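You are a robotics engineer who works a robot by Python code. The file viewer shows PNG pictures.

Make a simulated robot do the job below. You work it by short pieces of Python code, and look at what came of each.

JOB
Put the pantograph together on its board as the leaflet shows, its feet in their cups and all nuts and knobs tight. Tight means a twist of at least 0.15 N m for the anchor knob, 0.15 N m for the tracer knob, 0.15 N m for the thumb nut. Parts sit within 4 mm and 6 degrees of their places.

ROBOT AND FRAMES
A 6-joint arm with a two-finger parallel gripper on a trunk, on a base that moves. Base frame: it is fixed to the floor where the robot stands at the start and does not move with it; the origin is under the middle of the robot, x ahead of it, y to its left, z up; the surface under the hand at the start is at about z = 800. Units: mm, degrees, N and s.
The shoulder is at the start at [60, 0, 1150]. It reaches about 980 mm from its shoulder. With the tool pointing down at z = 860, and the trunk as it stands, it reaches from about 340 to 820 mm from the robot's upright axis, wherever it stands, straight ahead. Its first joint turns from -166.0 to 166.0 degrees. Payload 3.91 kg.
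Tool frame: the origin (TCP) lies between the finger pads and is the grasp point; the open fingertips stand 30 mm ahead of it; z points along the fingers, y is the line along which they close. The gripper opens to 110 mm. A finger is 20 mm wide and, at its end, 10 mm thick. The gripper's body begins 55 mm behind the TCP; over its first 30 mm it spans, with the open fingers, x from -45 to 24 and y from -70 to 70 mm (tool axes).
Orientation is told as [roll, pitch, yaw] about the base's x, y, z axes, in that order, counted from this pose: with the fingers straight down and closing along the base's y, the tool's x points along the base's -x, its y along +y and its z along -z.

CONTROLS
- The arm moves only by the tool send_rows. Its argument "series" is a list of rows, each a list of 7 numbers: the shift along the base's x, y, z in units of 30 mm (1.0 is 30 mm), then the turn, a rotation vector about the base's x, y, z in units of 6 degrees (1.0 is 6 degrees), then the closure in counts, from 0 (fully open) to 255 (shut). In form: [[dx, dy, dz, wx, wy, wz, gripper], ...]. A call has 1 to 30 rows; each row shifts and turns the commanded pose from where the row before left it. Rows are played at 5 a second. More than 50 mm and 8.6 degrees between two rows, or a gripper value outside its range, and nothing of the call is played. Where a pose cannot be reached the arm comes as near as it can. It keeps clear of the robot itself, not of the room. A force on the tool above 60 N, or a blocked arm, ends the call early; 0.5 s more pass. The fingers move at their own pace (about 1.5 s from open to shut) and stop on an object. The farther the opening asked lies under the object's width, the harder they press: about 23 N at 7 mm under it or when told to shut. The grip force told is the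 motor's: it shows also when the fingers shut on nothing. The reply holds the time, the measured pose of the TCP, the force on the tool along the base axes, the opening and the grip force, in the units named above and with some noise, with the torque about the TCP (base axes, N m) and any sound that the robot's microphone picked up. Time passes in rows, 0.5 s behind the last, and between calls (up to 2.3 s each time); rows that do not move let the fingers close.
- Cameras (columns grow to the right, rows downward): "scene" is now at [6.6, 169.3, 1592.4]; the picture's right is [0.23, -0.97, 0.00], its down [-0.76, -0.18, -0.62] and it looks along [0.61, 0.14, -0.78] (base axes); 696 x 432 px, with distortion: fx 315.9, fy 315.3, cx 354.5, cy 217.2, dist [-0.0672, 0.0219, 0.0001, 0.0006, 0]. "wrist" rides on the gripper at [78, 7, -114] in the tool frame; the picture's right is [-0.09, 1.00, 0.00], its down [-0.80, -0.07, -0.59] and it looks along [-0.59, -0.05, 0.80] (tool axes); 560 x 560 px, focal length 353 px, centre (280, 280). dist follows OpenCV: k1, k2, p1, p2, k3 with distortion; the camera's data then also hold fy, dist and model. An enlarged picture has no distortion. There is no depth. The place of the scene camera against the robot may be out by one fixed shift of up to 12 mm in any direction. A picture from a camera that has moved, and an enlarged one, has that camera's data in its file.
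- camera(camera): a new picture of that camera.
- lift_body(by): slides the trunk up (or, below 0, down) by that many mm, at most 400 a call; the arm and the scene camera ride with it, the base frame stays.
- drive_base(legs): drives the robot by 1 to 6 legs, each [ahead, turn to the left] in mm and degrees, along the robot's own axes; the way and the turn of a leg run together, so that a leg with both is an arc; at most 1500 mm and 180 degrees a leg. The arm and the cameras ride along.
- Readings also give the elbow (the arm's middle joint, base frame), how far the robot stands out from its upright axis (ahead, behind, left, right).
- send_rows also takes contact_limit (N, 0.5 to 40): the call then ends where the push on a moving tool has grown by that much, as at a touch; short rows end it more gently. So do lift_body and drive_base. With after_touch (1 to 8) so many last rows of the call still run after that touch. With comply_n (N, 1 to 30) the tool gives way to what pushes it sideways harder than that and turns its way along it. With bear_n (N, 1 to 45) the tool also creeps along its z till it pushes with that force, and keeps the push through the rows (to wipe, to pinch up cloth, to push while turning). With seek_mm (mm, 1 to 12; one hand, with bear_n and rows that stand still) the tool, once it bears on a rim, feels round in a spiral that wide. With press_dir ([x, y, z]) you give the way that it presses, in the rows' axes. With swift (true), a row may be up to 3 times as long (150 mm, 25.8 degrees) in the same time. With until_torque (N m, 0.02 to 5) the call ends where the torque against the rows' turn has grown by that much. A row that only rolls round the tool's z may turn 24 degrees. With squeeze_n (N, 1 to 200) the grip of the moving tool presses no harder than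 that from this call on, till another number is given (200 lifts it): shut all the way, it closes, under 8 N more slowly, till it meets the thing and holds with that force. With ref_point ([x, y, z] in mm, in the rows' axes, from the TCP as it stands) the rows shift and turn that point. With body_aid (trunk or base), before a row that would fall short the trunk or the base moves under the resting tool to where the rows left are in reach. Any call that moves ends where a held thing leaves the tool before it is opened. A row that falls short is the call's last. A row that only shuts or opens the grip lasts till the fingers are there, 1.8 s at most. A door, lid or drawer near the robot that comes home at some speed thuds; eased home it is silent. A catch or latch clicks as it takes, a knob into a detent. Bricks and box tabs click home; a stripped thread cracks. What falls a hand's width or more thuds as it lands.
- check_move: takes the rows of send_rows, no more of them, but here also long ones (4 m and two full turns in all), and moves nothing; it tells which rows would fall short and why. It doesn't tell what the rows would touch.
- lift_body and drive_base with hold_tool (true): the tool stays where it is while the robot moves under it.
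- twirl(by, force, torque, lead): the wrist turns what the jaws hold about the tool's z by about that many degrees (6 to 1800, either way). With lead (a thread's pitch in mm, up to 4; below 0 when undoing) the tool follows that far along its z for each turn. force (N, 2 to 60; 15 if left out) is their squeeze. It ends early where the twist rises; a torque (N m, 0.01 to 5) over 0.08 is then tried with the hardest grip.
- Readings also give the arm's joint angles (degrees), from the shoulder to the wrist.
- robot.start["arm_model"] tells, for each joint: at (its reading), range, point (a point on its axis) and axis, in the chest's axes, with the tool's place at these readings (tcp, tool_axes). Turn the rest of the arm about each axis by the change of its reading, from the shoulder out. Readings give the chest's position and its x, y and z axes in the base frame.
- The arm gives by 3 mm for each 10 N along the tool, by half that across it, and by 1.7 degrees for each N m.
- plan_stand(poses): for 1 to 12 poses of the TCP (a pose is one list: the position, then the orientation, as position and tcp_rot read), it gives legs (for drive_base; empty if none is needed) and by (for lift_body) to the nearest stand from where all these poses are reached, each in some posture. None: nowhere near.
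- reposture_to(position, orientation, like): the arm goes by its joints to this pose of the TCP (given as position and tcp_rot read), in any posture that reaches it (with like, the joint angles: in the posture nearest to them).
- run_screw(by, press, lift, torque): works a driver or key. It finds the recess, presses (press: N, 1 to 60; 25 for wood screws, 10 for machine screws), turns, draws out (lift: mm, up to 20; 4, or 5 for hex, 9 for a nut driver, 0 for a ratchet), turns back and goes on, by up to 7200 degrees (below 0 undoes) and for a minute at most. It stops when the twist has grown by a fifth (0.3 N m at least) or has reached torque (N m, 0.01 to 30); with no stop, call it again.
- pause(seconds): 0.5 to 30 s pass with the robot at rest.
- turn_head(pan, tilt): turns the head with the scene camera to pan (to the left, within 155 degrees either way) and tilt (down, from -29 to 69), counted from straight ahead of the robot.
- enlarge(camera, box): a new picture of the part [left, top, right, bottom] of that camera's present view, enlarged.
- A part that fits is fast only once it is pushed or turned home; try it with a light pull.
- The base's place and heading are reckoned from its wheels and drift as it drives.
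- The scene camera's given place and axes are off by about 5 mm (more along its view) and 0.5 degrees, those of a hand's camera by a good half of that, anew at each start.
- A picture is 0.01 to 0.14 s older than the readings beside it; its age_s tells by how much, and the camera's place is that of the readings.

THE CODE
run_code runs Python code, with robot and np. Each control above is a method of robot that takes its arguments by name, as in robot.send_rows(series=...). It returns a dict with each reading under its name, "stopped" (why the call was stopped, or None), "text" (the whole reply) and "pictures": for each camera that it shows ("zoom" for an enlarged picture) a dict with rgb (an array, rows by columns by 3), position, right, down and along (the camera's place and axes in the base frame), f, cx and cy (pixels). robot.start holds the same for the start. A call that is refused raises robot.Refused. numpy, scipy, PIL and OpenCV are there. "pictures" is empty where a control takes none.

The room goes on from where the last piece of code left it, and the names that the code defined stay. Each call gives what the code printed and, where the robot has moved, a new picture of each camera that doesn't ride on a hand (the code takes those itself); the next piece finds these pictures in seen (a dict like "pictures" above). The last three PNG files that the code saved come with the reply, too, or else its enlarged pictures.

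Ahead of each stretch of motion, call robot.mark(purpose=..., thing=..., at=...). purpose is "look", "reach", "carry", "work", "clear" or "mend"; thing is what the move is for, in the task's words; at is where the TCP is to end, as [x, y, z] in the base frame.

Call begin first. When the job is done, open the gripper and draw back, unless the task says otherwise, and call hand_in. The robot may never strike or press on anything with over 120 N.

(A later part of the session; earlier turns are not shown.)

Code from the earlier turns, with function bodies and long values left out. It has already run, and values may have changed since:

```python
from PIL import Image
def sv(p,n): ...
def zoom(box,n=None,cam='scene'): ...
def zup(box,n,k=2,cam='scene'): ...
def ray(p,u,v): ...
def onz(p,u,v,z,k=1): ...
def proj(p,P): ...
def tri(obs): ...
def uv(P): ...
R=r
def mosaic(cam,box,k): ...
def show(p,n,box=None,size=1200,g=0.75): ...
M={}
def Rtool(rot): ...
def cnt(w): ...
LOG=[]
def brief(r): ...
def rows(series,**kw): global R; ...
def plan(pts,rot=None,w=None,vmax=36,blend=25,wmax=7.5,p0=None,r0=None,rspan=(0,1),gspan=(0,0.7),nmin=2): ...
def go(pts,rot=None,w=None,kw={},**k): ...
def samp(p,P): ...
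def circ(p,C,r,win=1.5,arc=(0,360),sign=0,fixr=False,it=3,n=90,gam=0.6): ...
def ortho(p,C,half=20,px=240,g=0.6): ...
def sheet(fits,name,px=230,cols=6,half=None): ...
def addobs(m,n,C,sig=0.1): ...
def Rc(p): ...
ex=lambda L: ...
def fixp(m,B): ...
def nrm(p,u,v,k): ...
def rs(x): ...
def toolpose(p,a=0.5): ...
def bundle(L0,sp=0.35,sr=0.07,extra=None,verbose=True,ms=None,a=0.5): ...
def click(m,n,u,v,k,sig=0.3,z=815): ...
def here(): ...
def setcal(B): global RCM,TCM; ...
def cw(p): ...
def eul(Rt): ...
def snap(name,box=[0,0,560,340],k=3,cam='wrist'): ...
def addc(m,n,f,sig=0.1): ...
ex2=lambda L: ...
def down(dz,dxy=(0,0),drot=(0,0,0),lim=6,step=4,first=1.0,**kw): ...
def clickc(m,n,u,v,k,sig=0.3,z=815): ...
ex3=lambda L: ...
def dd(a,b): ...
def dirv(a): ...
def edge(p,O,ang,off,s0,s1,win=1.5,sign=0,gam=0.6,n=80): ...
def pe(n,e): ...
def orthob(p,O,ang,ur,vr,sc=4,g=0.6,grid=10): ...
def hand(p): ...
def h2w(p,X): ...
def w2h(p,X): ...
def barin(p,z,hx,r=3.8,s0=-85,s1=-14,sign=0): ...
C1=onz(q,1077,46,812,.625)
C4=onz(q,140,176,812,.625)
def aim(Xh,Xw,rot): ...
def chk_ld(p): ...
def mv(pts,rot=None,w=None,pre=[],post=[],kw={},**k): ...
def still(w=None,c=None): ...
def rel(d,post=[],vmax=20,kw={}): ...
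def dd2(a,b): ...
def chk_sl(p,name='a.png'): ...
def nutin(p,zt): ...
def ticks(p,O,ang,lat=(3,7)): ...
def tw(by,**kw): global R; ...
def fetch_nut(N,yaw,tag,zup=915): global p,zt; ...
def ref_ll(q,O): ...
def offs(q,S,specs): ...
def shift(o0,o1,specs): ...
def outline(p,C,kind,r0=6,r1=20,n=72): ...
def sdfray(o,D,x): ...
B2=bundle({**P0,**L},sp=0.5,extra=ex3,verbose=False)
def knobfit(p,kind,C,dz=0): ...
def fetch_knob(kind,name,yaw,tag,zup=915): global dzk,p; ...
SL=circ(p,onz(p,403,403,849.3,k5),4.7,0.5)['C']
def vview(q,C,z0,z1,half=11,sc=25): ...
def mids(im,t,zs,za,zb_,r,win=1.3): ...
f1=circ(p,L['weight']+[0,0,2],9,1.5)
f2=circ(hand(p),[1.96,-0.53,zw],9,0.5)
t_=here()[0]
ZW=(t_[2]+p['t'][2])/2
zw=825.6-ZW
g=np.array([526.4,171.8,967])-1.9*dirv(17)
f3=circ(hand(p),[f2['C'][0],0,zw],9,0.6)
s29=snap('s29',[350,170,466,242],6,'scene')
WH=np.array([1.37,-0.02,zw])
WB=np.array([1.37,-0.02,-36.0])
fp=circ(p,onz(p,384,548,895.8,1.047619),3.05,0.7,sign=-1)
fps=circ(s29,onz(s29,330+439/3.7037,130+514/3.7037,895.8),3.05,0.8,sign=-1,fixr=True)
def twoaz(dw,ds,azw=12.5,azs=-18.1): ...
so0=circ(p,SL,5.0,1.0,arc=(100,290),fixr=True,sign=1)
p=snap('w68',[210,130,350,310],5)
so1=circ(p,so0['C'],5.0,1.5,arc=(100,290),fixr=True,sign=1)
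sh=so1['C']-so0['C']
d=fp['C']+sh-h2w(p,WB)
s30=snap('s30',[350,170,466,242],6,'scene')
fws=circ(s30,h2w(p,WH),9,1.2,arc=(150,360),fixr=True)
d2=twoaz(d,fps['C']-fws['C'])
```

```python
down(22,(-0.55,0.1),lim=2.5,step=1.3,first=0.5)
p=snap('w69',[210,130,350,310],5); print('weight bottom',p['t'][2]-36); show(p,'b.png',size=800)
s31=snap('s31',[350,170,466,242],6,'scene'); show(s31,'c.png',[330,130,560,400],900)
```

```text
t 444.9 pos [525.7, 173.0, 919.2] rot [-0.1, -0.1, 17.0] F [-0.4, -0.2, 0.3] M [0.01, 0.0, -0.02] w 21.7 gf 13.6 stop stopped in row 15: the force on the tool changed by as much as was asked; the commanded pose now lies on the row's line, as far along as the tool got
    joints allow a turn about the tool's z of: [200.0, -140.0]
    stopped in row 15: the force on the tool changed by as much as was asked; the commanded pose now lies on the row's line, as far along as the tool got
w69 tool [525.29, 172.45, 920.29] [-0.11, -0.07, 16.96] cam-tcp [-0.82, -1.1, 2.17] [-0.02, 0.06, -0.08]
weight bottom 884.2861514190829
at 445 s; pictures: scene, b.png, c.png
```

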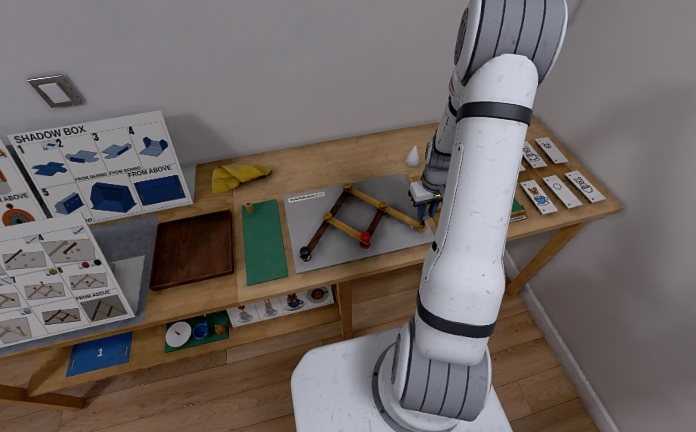

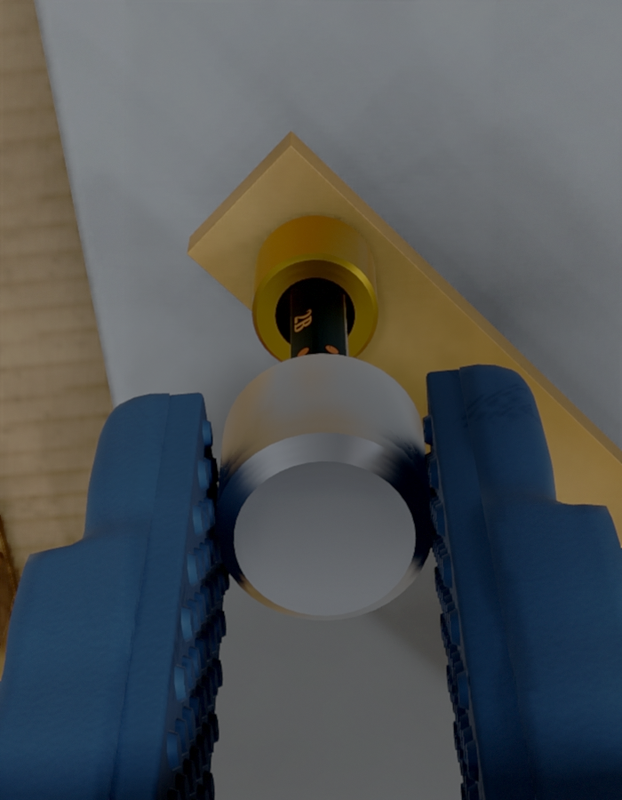

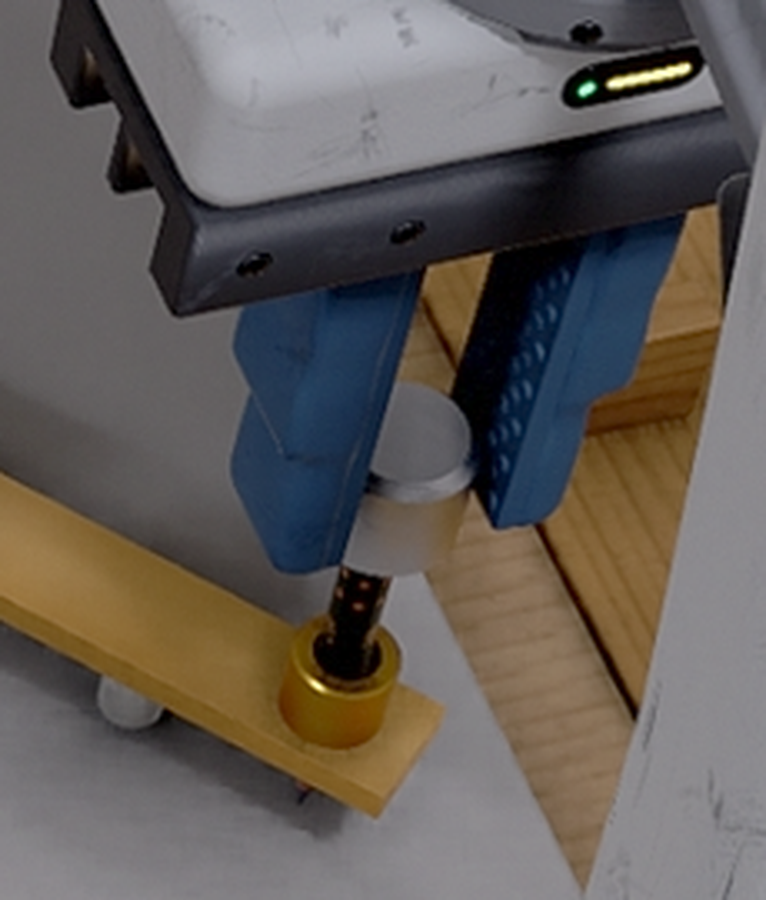

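```python
t_=p['t']
robot.mark(purpose='clear',thing='pencil weight',at=[500,140,1100])
rows(still(40))
mv([[t_[0],t_[1],1000],[500,140,1100]],None,w=110,gspan=(0.25,1),vmax=32,blend=25)
p=snap('w70',[180,0,560,330],4); print(show(p,'a.png',size=1300))
s32=snap('s32',[275,170,445,280],6,'scene'); print(show(s32,'b.png',size=1400))
```

```text
t 445.7 pos [526.0, 173.1, 918.9] rot [-0.1, -0.1, 17.0] F [-0.8, -0.2, -0.3] M [-0.02, 0.01, 0.0] w 40.4 gf 0.0 stop None
    mean force: [0.01, 0.31, -0.01]
    joints allow a turn about the tool's z of: [200.0, -140.0]
t 447.8 pos [500.6, 139.5, 1100.1] rot [-0.1, 0.0, 17.1] F [-0.2, 0.5, 0.0] M [-0.03, 0.0, -0.05] w 109.7 gf 0.1 stop None
    joints allow a turn about the tool's z of: [200.0, -140.0]
w70 tool [499.78, 139.0, 1100.49] [-0.08, 0.04, 17.07] cam-tcp [-1.64, -1.0, 0.79] [0.04, 0.09, -0.06]
0.8558262014483212
1.3712047012732616
at 448 s; pictures: scene, a.png, b.png
```

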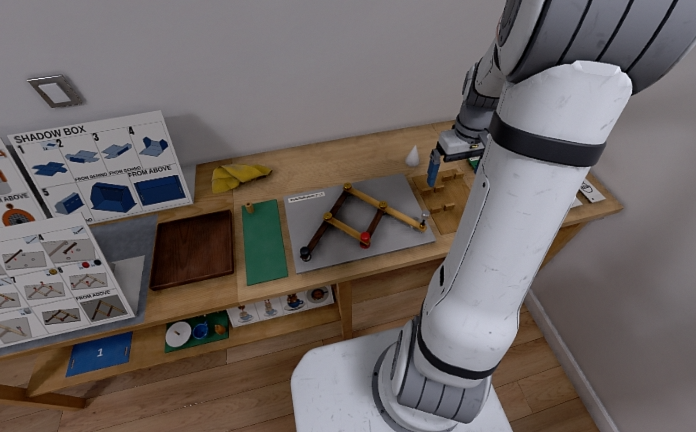

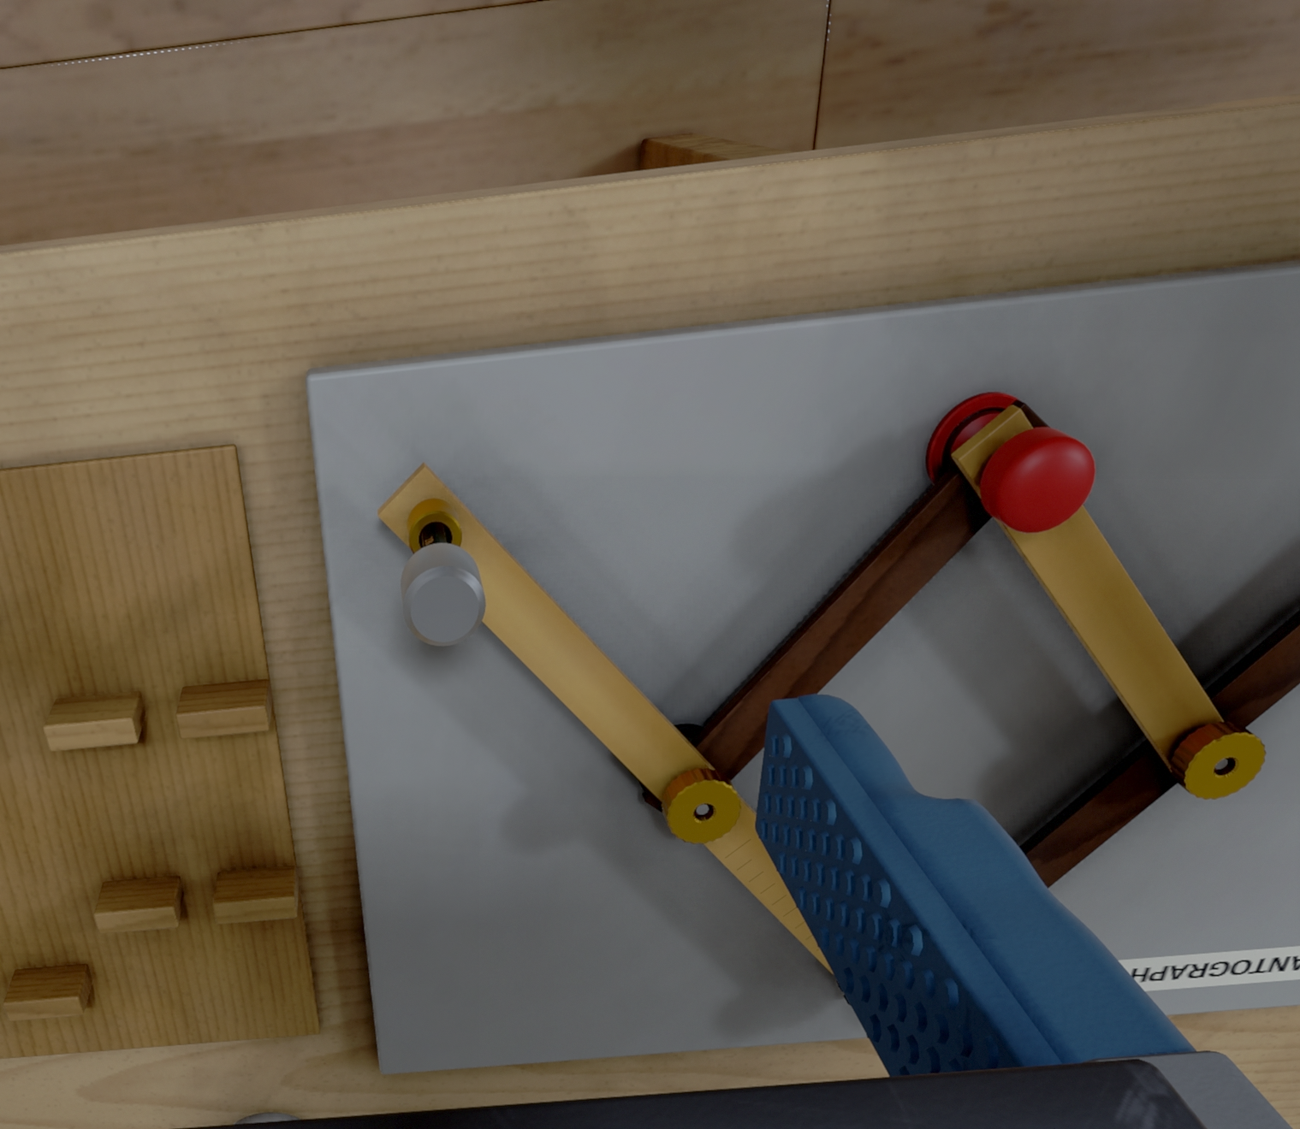

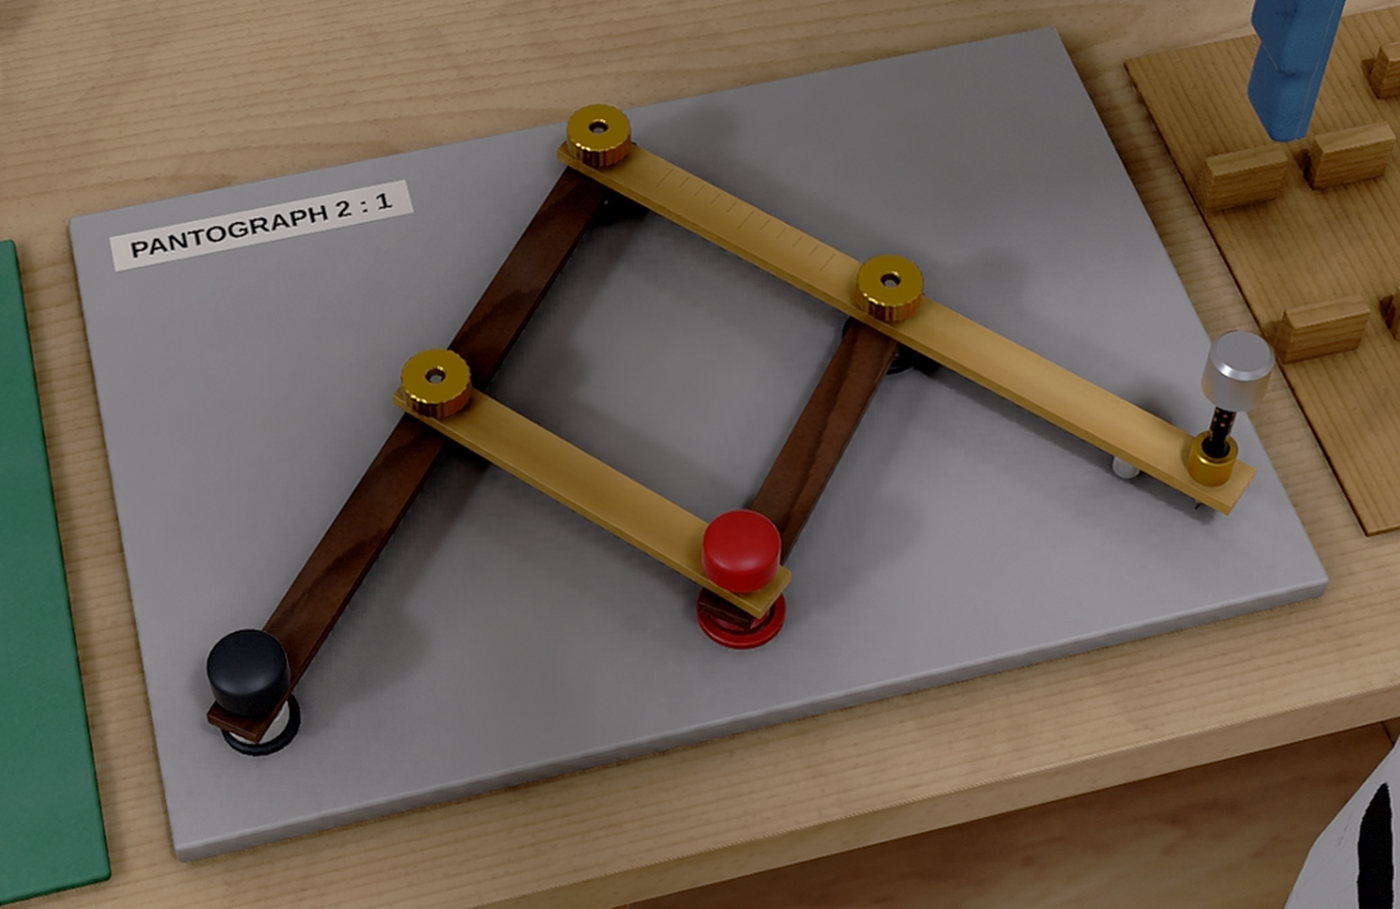

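```python
kw_,ks_=0.8558262,1.3712047
A0=np.array([422.45,504,0]); nom=dict(mid=A0+135*dirv(-22.82),end=A0+270*dirv(-22.82)); nom['right']=nom['end']+135*dirv(-122.8); nom['red']=nom['mid']+135*dirv(-122.8); nom['weight']=nom['sleeve']=nom['end']+270*dirv(-122.8)
for n,(a,b) in dict(mid=((1226,766),(435,375)),right=((704,811),(890,280)),weight=((443,609),(1242,353)),sleeve=((435,535),(1215,451))).items():
    X,e=tri([(p,*a,kw_),(s32,*b,ks_)]); print(n,X,e,'off',(X-nom[n])[:2])
X=onz(s32,598,126,849,ks_); print('end',X,(X-nom['end'])[:2])
print('red knob',knobfit(p,'red',nom['red'],30.7)['C'][:2]-nom['red'][:2])
fw=circ(p,onz(p,443,609,902.5,kw_),9,0.6); print('weight top',fw['C'],fw['r'],(fw['C']-nom['weight'])[:2])
ims=[ortho(s32,np.r_[nom[n][:2],814],26,420,0.35) for n in ('end','right','red')]+[ortho(p,np.r_[nom[n][:2],814],26,420,0.35) for n in ('right','red')]+[ortho(s32,[422.45,504,825],26,420,0.35)]
Image.fromarray(np.vstack([np.hstack(ims[:3]),np.hstack(ims[3:])])).save('a.png')
s33=snap('s33',[0,100,464,360],3,'scene'); show(s33,'b.png',size=1400)
print([l for r in LOG for l in r['text'].split('\n') if 'sound' in l.lower() or 'heard' in l.lower()])
```

```text
mid [546.55 451.91 849.75] [0.3, 0.3] off [-0.33  0.27]
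right [598.23 285.94 849.14] [0.2, 0.2] off [0.05 0.13]
weight [528.51 171.09 901.8 ] [0.1, 0.1] off [ 3.45 -1.24]
sleeve [525.06 171.44 848.83] [0.1, 0.1] off [ 0.01 -0.89]
end [671.82 399.44 849.  ] [0.5  0.16]
red [474.92 339.83] 0.1585336131641123 0.1585336131641123 72
red knob [1.17 1.66]
weight top [528.57 171.6  902.5 ] 8.998351129939001 [ 3.51 -0.73]
[]
at 448 s; pictures: a.png, b.png
```

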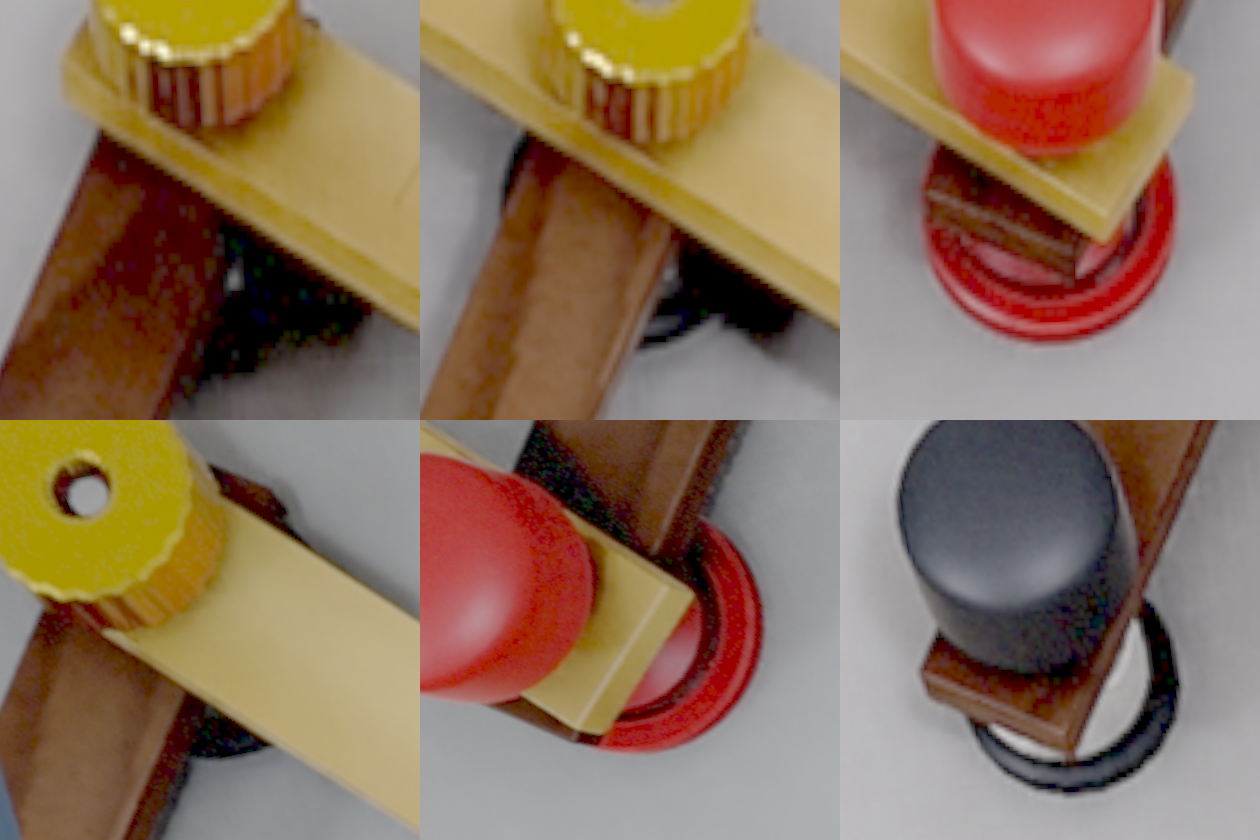

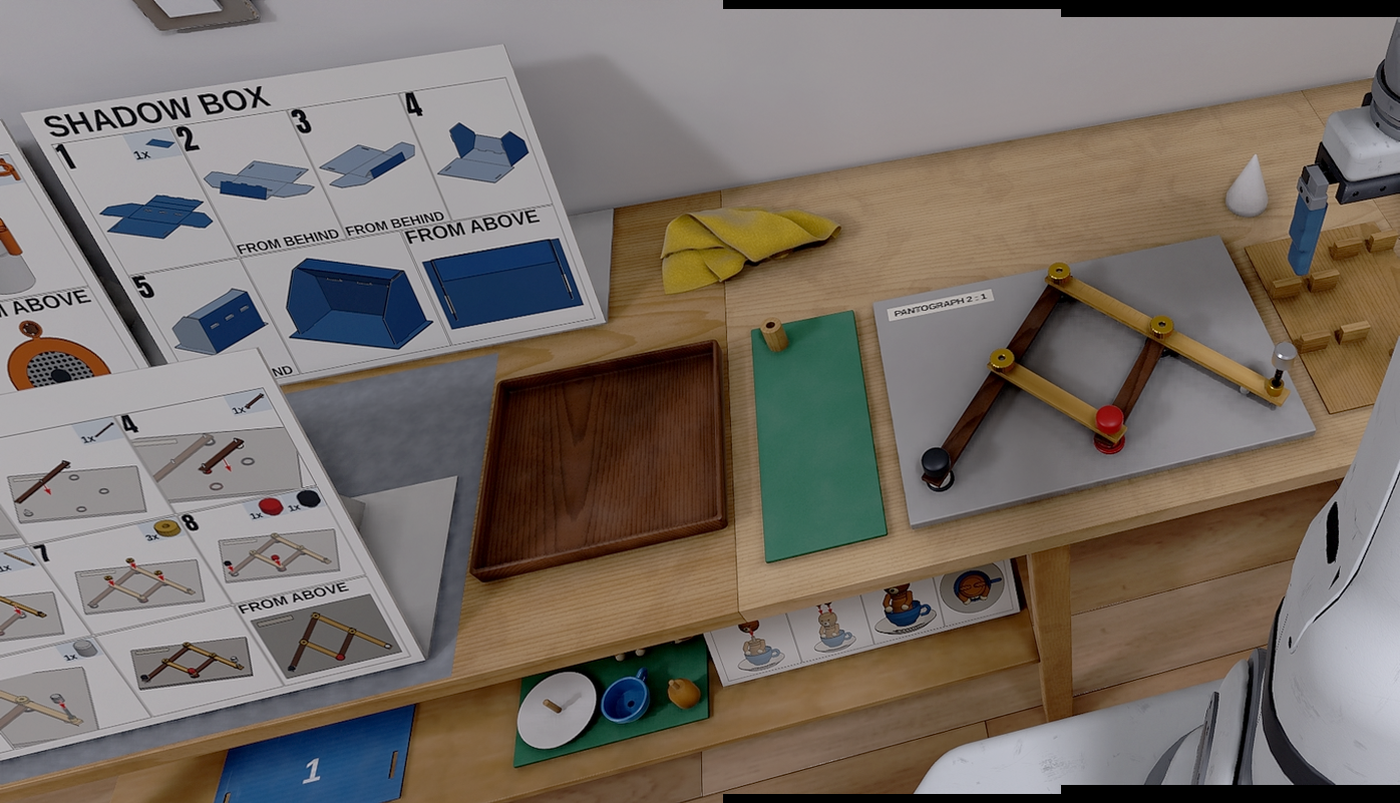

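```python
def boardframe(q,arc):
    fc=circ(q,[473.7,338.2,815.0],16,2.0,arc=arc,fixr=True,sign=1)
    er=edge(q,C4,17.2,-1.1,10,220,2); print('cup',fc['C'],round(fc['err'],2),'right edge',round(er['off'],2),round(er['ang'],3),'cup-edge',round((fc['C']-C4)@dirv(er['ang']+90)-er['off'],2))
    return fc,er
q8=fixp('w8',B2); q1=fixp('w1',B2)
boardframe(q1,(0,360)); boardframe(q8,(0,360)); fc,er=boardframe(p,(190,330))
pw=snap('w71',[265,120,358,213],6)
fw=circ(pw,fw['C'],9,0.5); fsl=circ(pw,[526,171.4,849.3],5.0,1.0,arc=(100,290),fixr=True,sign=1)
nomw=fc['C']+173.55*dirv(er['ang']-90); print('nominal',nomw,'top',fw['C']-nomw,'sleeve',fsl['C']-nomw)
fws=circ(s32,fw['C'],9,1.0,fixr=True); fss=circ(s32,[526.5,171.4,849.3],5.0,1.0,arc=(70,250),fixr=True,sign=1); fcs=circ(s32,[473.7,338.2,814.0],16,1.5,arc=(100,270),fixr=True,sign=1); print('scene',fws['C'],fss['C'],fcs['C'])
X,e=tri([(pw,*proj(pw,fw['C']),1),(s32,*proj(s32,fws['C']),1)]); print(X,e)
for nm in ('s31',): print(nm,circ(s31,[526.7,172.5,902.5],9,1.2,arc=(150,360),fixr=True)['C'])
sheet(dict(cup=fc,w=fw,sl=fsl,ws=fws,ss=fss,cs=fcs),'a.png',330,3)
```

```text
cup [474.07 338.35 815.  ] 0.08 right edge -1.42 17.227 cup-edge 209.0
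cup [474.02 338.23 815.  ] 0.11 right edge -1.12 17.17 cup-edge 208.64
cup [474.18 337.09 815.  ] 0.04 right edge -2.11 17.111 cup-edge 208.54
w71 tool [499.78, 139.0, 1100.49] [-0.08, 0.04, 17.07] cam-tcp [-1.64, -1.0, 0.79] [0.04, 0.09, -0.06]
nominal [525.24 171.22 815.  ] top [ 3.32  0.38 87.5 ] sleeve [ 0.9  0.7 34.3]
scene [528.71 170.58 902.5 ] [526.57 170.83 849.3 ] [473.15 338.29 814.  ]
[527.82 171.14 904.  ] [0.3, 0.3]
s31 [526.61 171.92 902.5 ]
at 448 s; pictures: a.png
```

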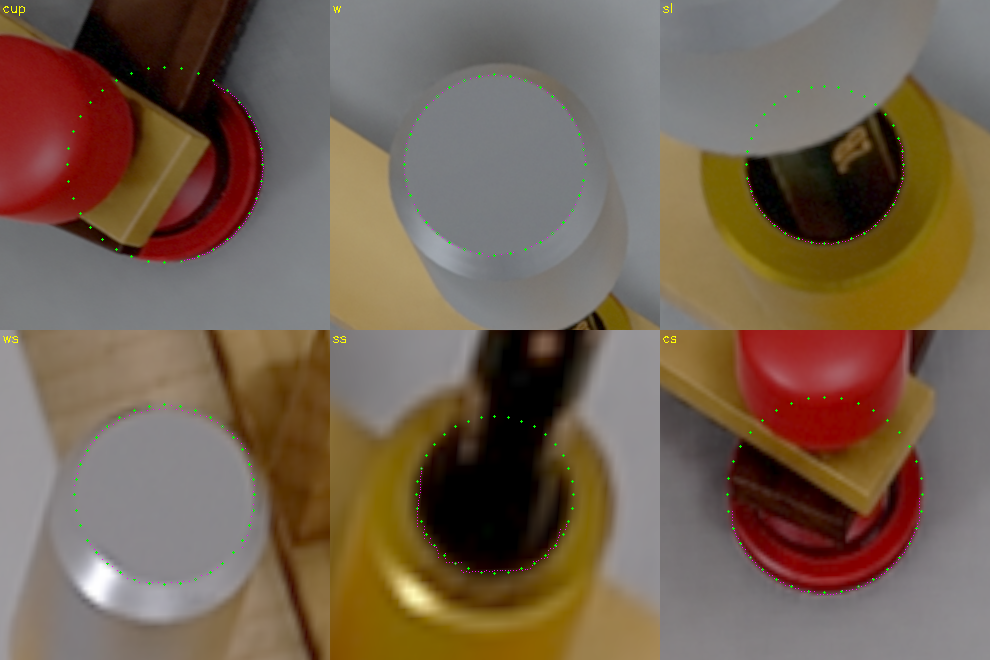

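```python
def dist_edge(q,X,O,ang,s0,s1,z,off=0,win=2.5,sign=0):
    O=np.array([O[0],O[1],z]); e=edge(q,O,ang,off,s0,s1,win,sign=sign); Pm=e['E'].mean(0); return round(float((X-Pm)@dirv(ang+90)),2),round(e['ang'],2),len(e['E'])
q=cw(M['w67']); S_=circ(q,[525.6,171.6,849.3],5.0,1.0,arc=(100,290),fixr=True,sign=1)['C']
print('w67 sleeve: right',dist_edge(q,S_,C4,17.2,8,70,812,-1),'front',dist_edge(q,S_,C4,107.2,8,70,812))
print('w70 sleeve: right',dist_edge(p,fsl['C'],C4,17.2,8,70,812,-1),'front',dist_edge(p,fsl['C'],C4,107.2,8,70,812))
print('w70 weight: right',dist_edge(p,fw['C'],C4,17.2,8,70,812,-1),'front',dist_edge(p,fw['C'],C4,107.2,8,70,812))
print('w70 red cup: front',dist_edge(p,fc['C'],C4,107.2,170,240,812))
print('s32 sleeve: right',dist_edge(s32,fss['C'],C4,17.2,8,70,812,-1),'weight',dist_edge(s32,fws['C'],C4,17.2,8,70,812,-1))
q11=cw(M['w11']); print('w11 anchor: left',dist_edge(q11,np.array([422.88,503.74,0]),C1,17.2,70,150,812,1),'front',dist_edge(q11,np.array([422.88,503.74,0]),C1,107.2,-130,-60,812))
Image.fromarray(np.vstack([orthob(q,C4,17.2,(-10,70),(-10,20),14),orthob(p,C4,17.2,(-10,70),(-10,20),14),orthob(s32,C4,17.2,(-10,70),(-10,20),14)])).save('a.png')
```

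```text
numpy/_core/fromnumeric.py:3860: RuntimeWarning: Mean of empty slice.
  return _methods._mean(a, axis=axis, dtype=dtype,
numpy/_core/_methods.py:144: RuntimeWarning: invalid value encountered in scalar divide
  ret = ret.dtype.type(ret / rcount)
Traceback (most recent call last):
  File "code87", line 5, in <module>
    print('w67 sleeve: right',dist_edge(q,S_,C4,17.2,8,70,812,-1),'front',dist_edge(q,S_,C4,107.2,8,70,812))
                                                                          ~~~~~~~~~^^^^^^^^^^^^^^^^^^^^^^^^
  File "code87", line 3, in dist_edge
    O=np.array([O[0],O[1],z]); e=edge(q,O,ang,off,s0,s1,win,sign=sign); Pm=e['E'].mean(0); return round(float((X-Pm)@dirv(ang+90)),2),round(e['ang'],2),len(e['E'])
                                 ~~~~^^^^^^^^^^^^^^^^^^^^^^^^^^^^^^^^^
  File "code28", line 8, in edge
    s=least_squares(lambda x:x[0]+x[1]*ss-t,[np.median(t),0],loss='soft_l1',f_scale=0.1); s=least_squares(lambda x:x[0]+x[1]*ss-t,s.x,loss='cauchy',f_scale=0.06)
ValueError: Initial guess is outside of provided bounds
at 448 s; pictures: none, as the robot has not moved
```

```python
def de(*a,**k):
    try: return dist_edge(*a,**k)
    except Exception as e: return None
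import warnings; warnings.simplefilter('ignore')
print('w67 sleeve: right',de(q,S_,C4,17.2,8,70,812,-1),'front',de(q,S_,C4,107.2,4,25,812,0,1.0))
print('w70 sleeve: right',de(p,fsl['C'],C4,17.2,8,70,812,-1),'front',de(p,fsl['C'],C4,107.2,8,70,812))
print('w70 weight: right',de(p,fw['C'],C4,17.2,8,70,812,-1),'front',de(p,fw['C'],C4,107.2,8,70,812))
print('w70 red cup: front',de(p,fc['C'],C4,107.2,170,240,812))
print('s32 sleeve: right',de(s32,fss['C'],C4,17.2,8,70,812,-1),'weight',de(s32,fws['C'],C4,17.2,8,70,812,-1))
q11=cw(M['w11']); print('w11 anchor: left',de(q11,np.array([422.88,503.74,0]),C1,17.2,70,150,812,1),'front',de(q11,np.array([422.88,503.74,0]),C1,107.2,-130,-60,812))
Image.fromarray(np.vstack([orthob(q,C4,17.2,(-10,70),(-10,20),14),orthob(p,C4,17.2,(-10,70),(-10,20),14),orthob(s32,C4,17.2,(-10,70),(-10,20),14)])).save('a.png')
```

```text
w67 sleeve: right (34.99, np.float64(17.25), 78) front None
w70 sleeve: right (35.45, np.float64(17.27), 70) front (-41.85, np.float64(107.23), 80)
w70 weight: right (34.43, np.float64(17.27), 70) front (-44.07, np.float64(107.23), 80)
w70 red cup: front (-41.12, np.float64(107.2), 78)
s32 sleeve: right (33.31, np.float64(17.28), 68) weight (32.44, np.float64(17.28), 68)
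w11 anchor: left (-36.2, np.float64(17.22), 80) front (-41.09, np.float64(107.24), 79)
at 448 s; pictures: a.png
```

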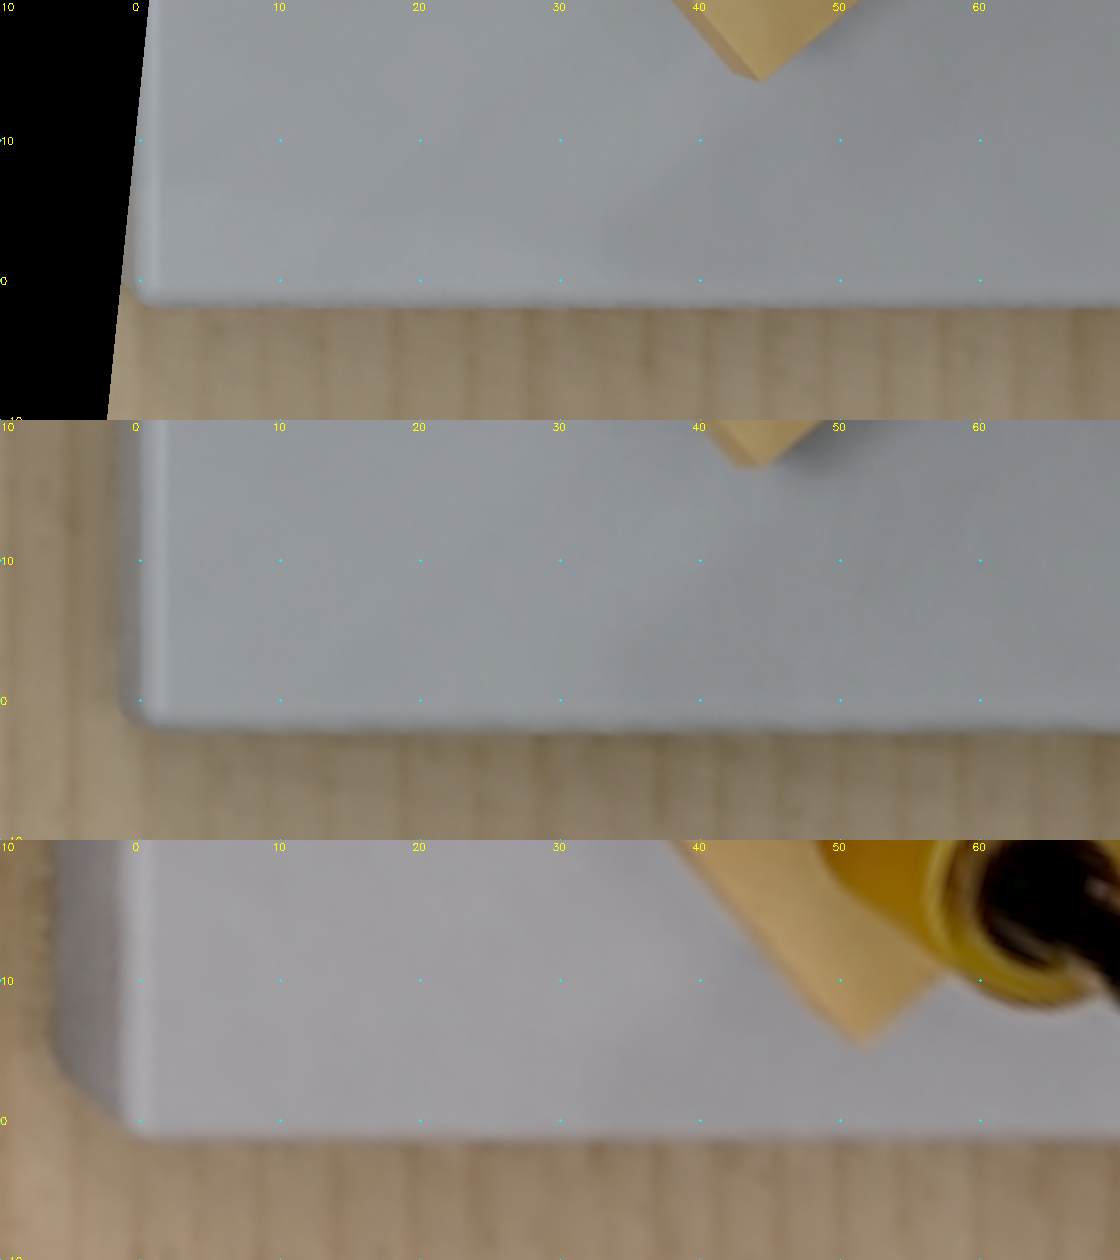

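Request:
hand_in()

```text
Handed in.
```

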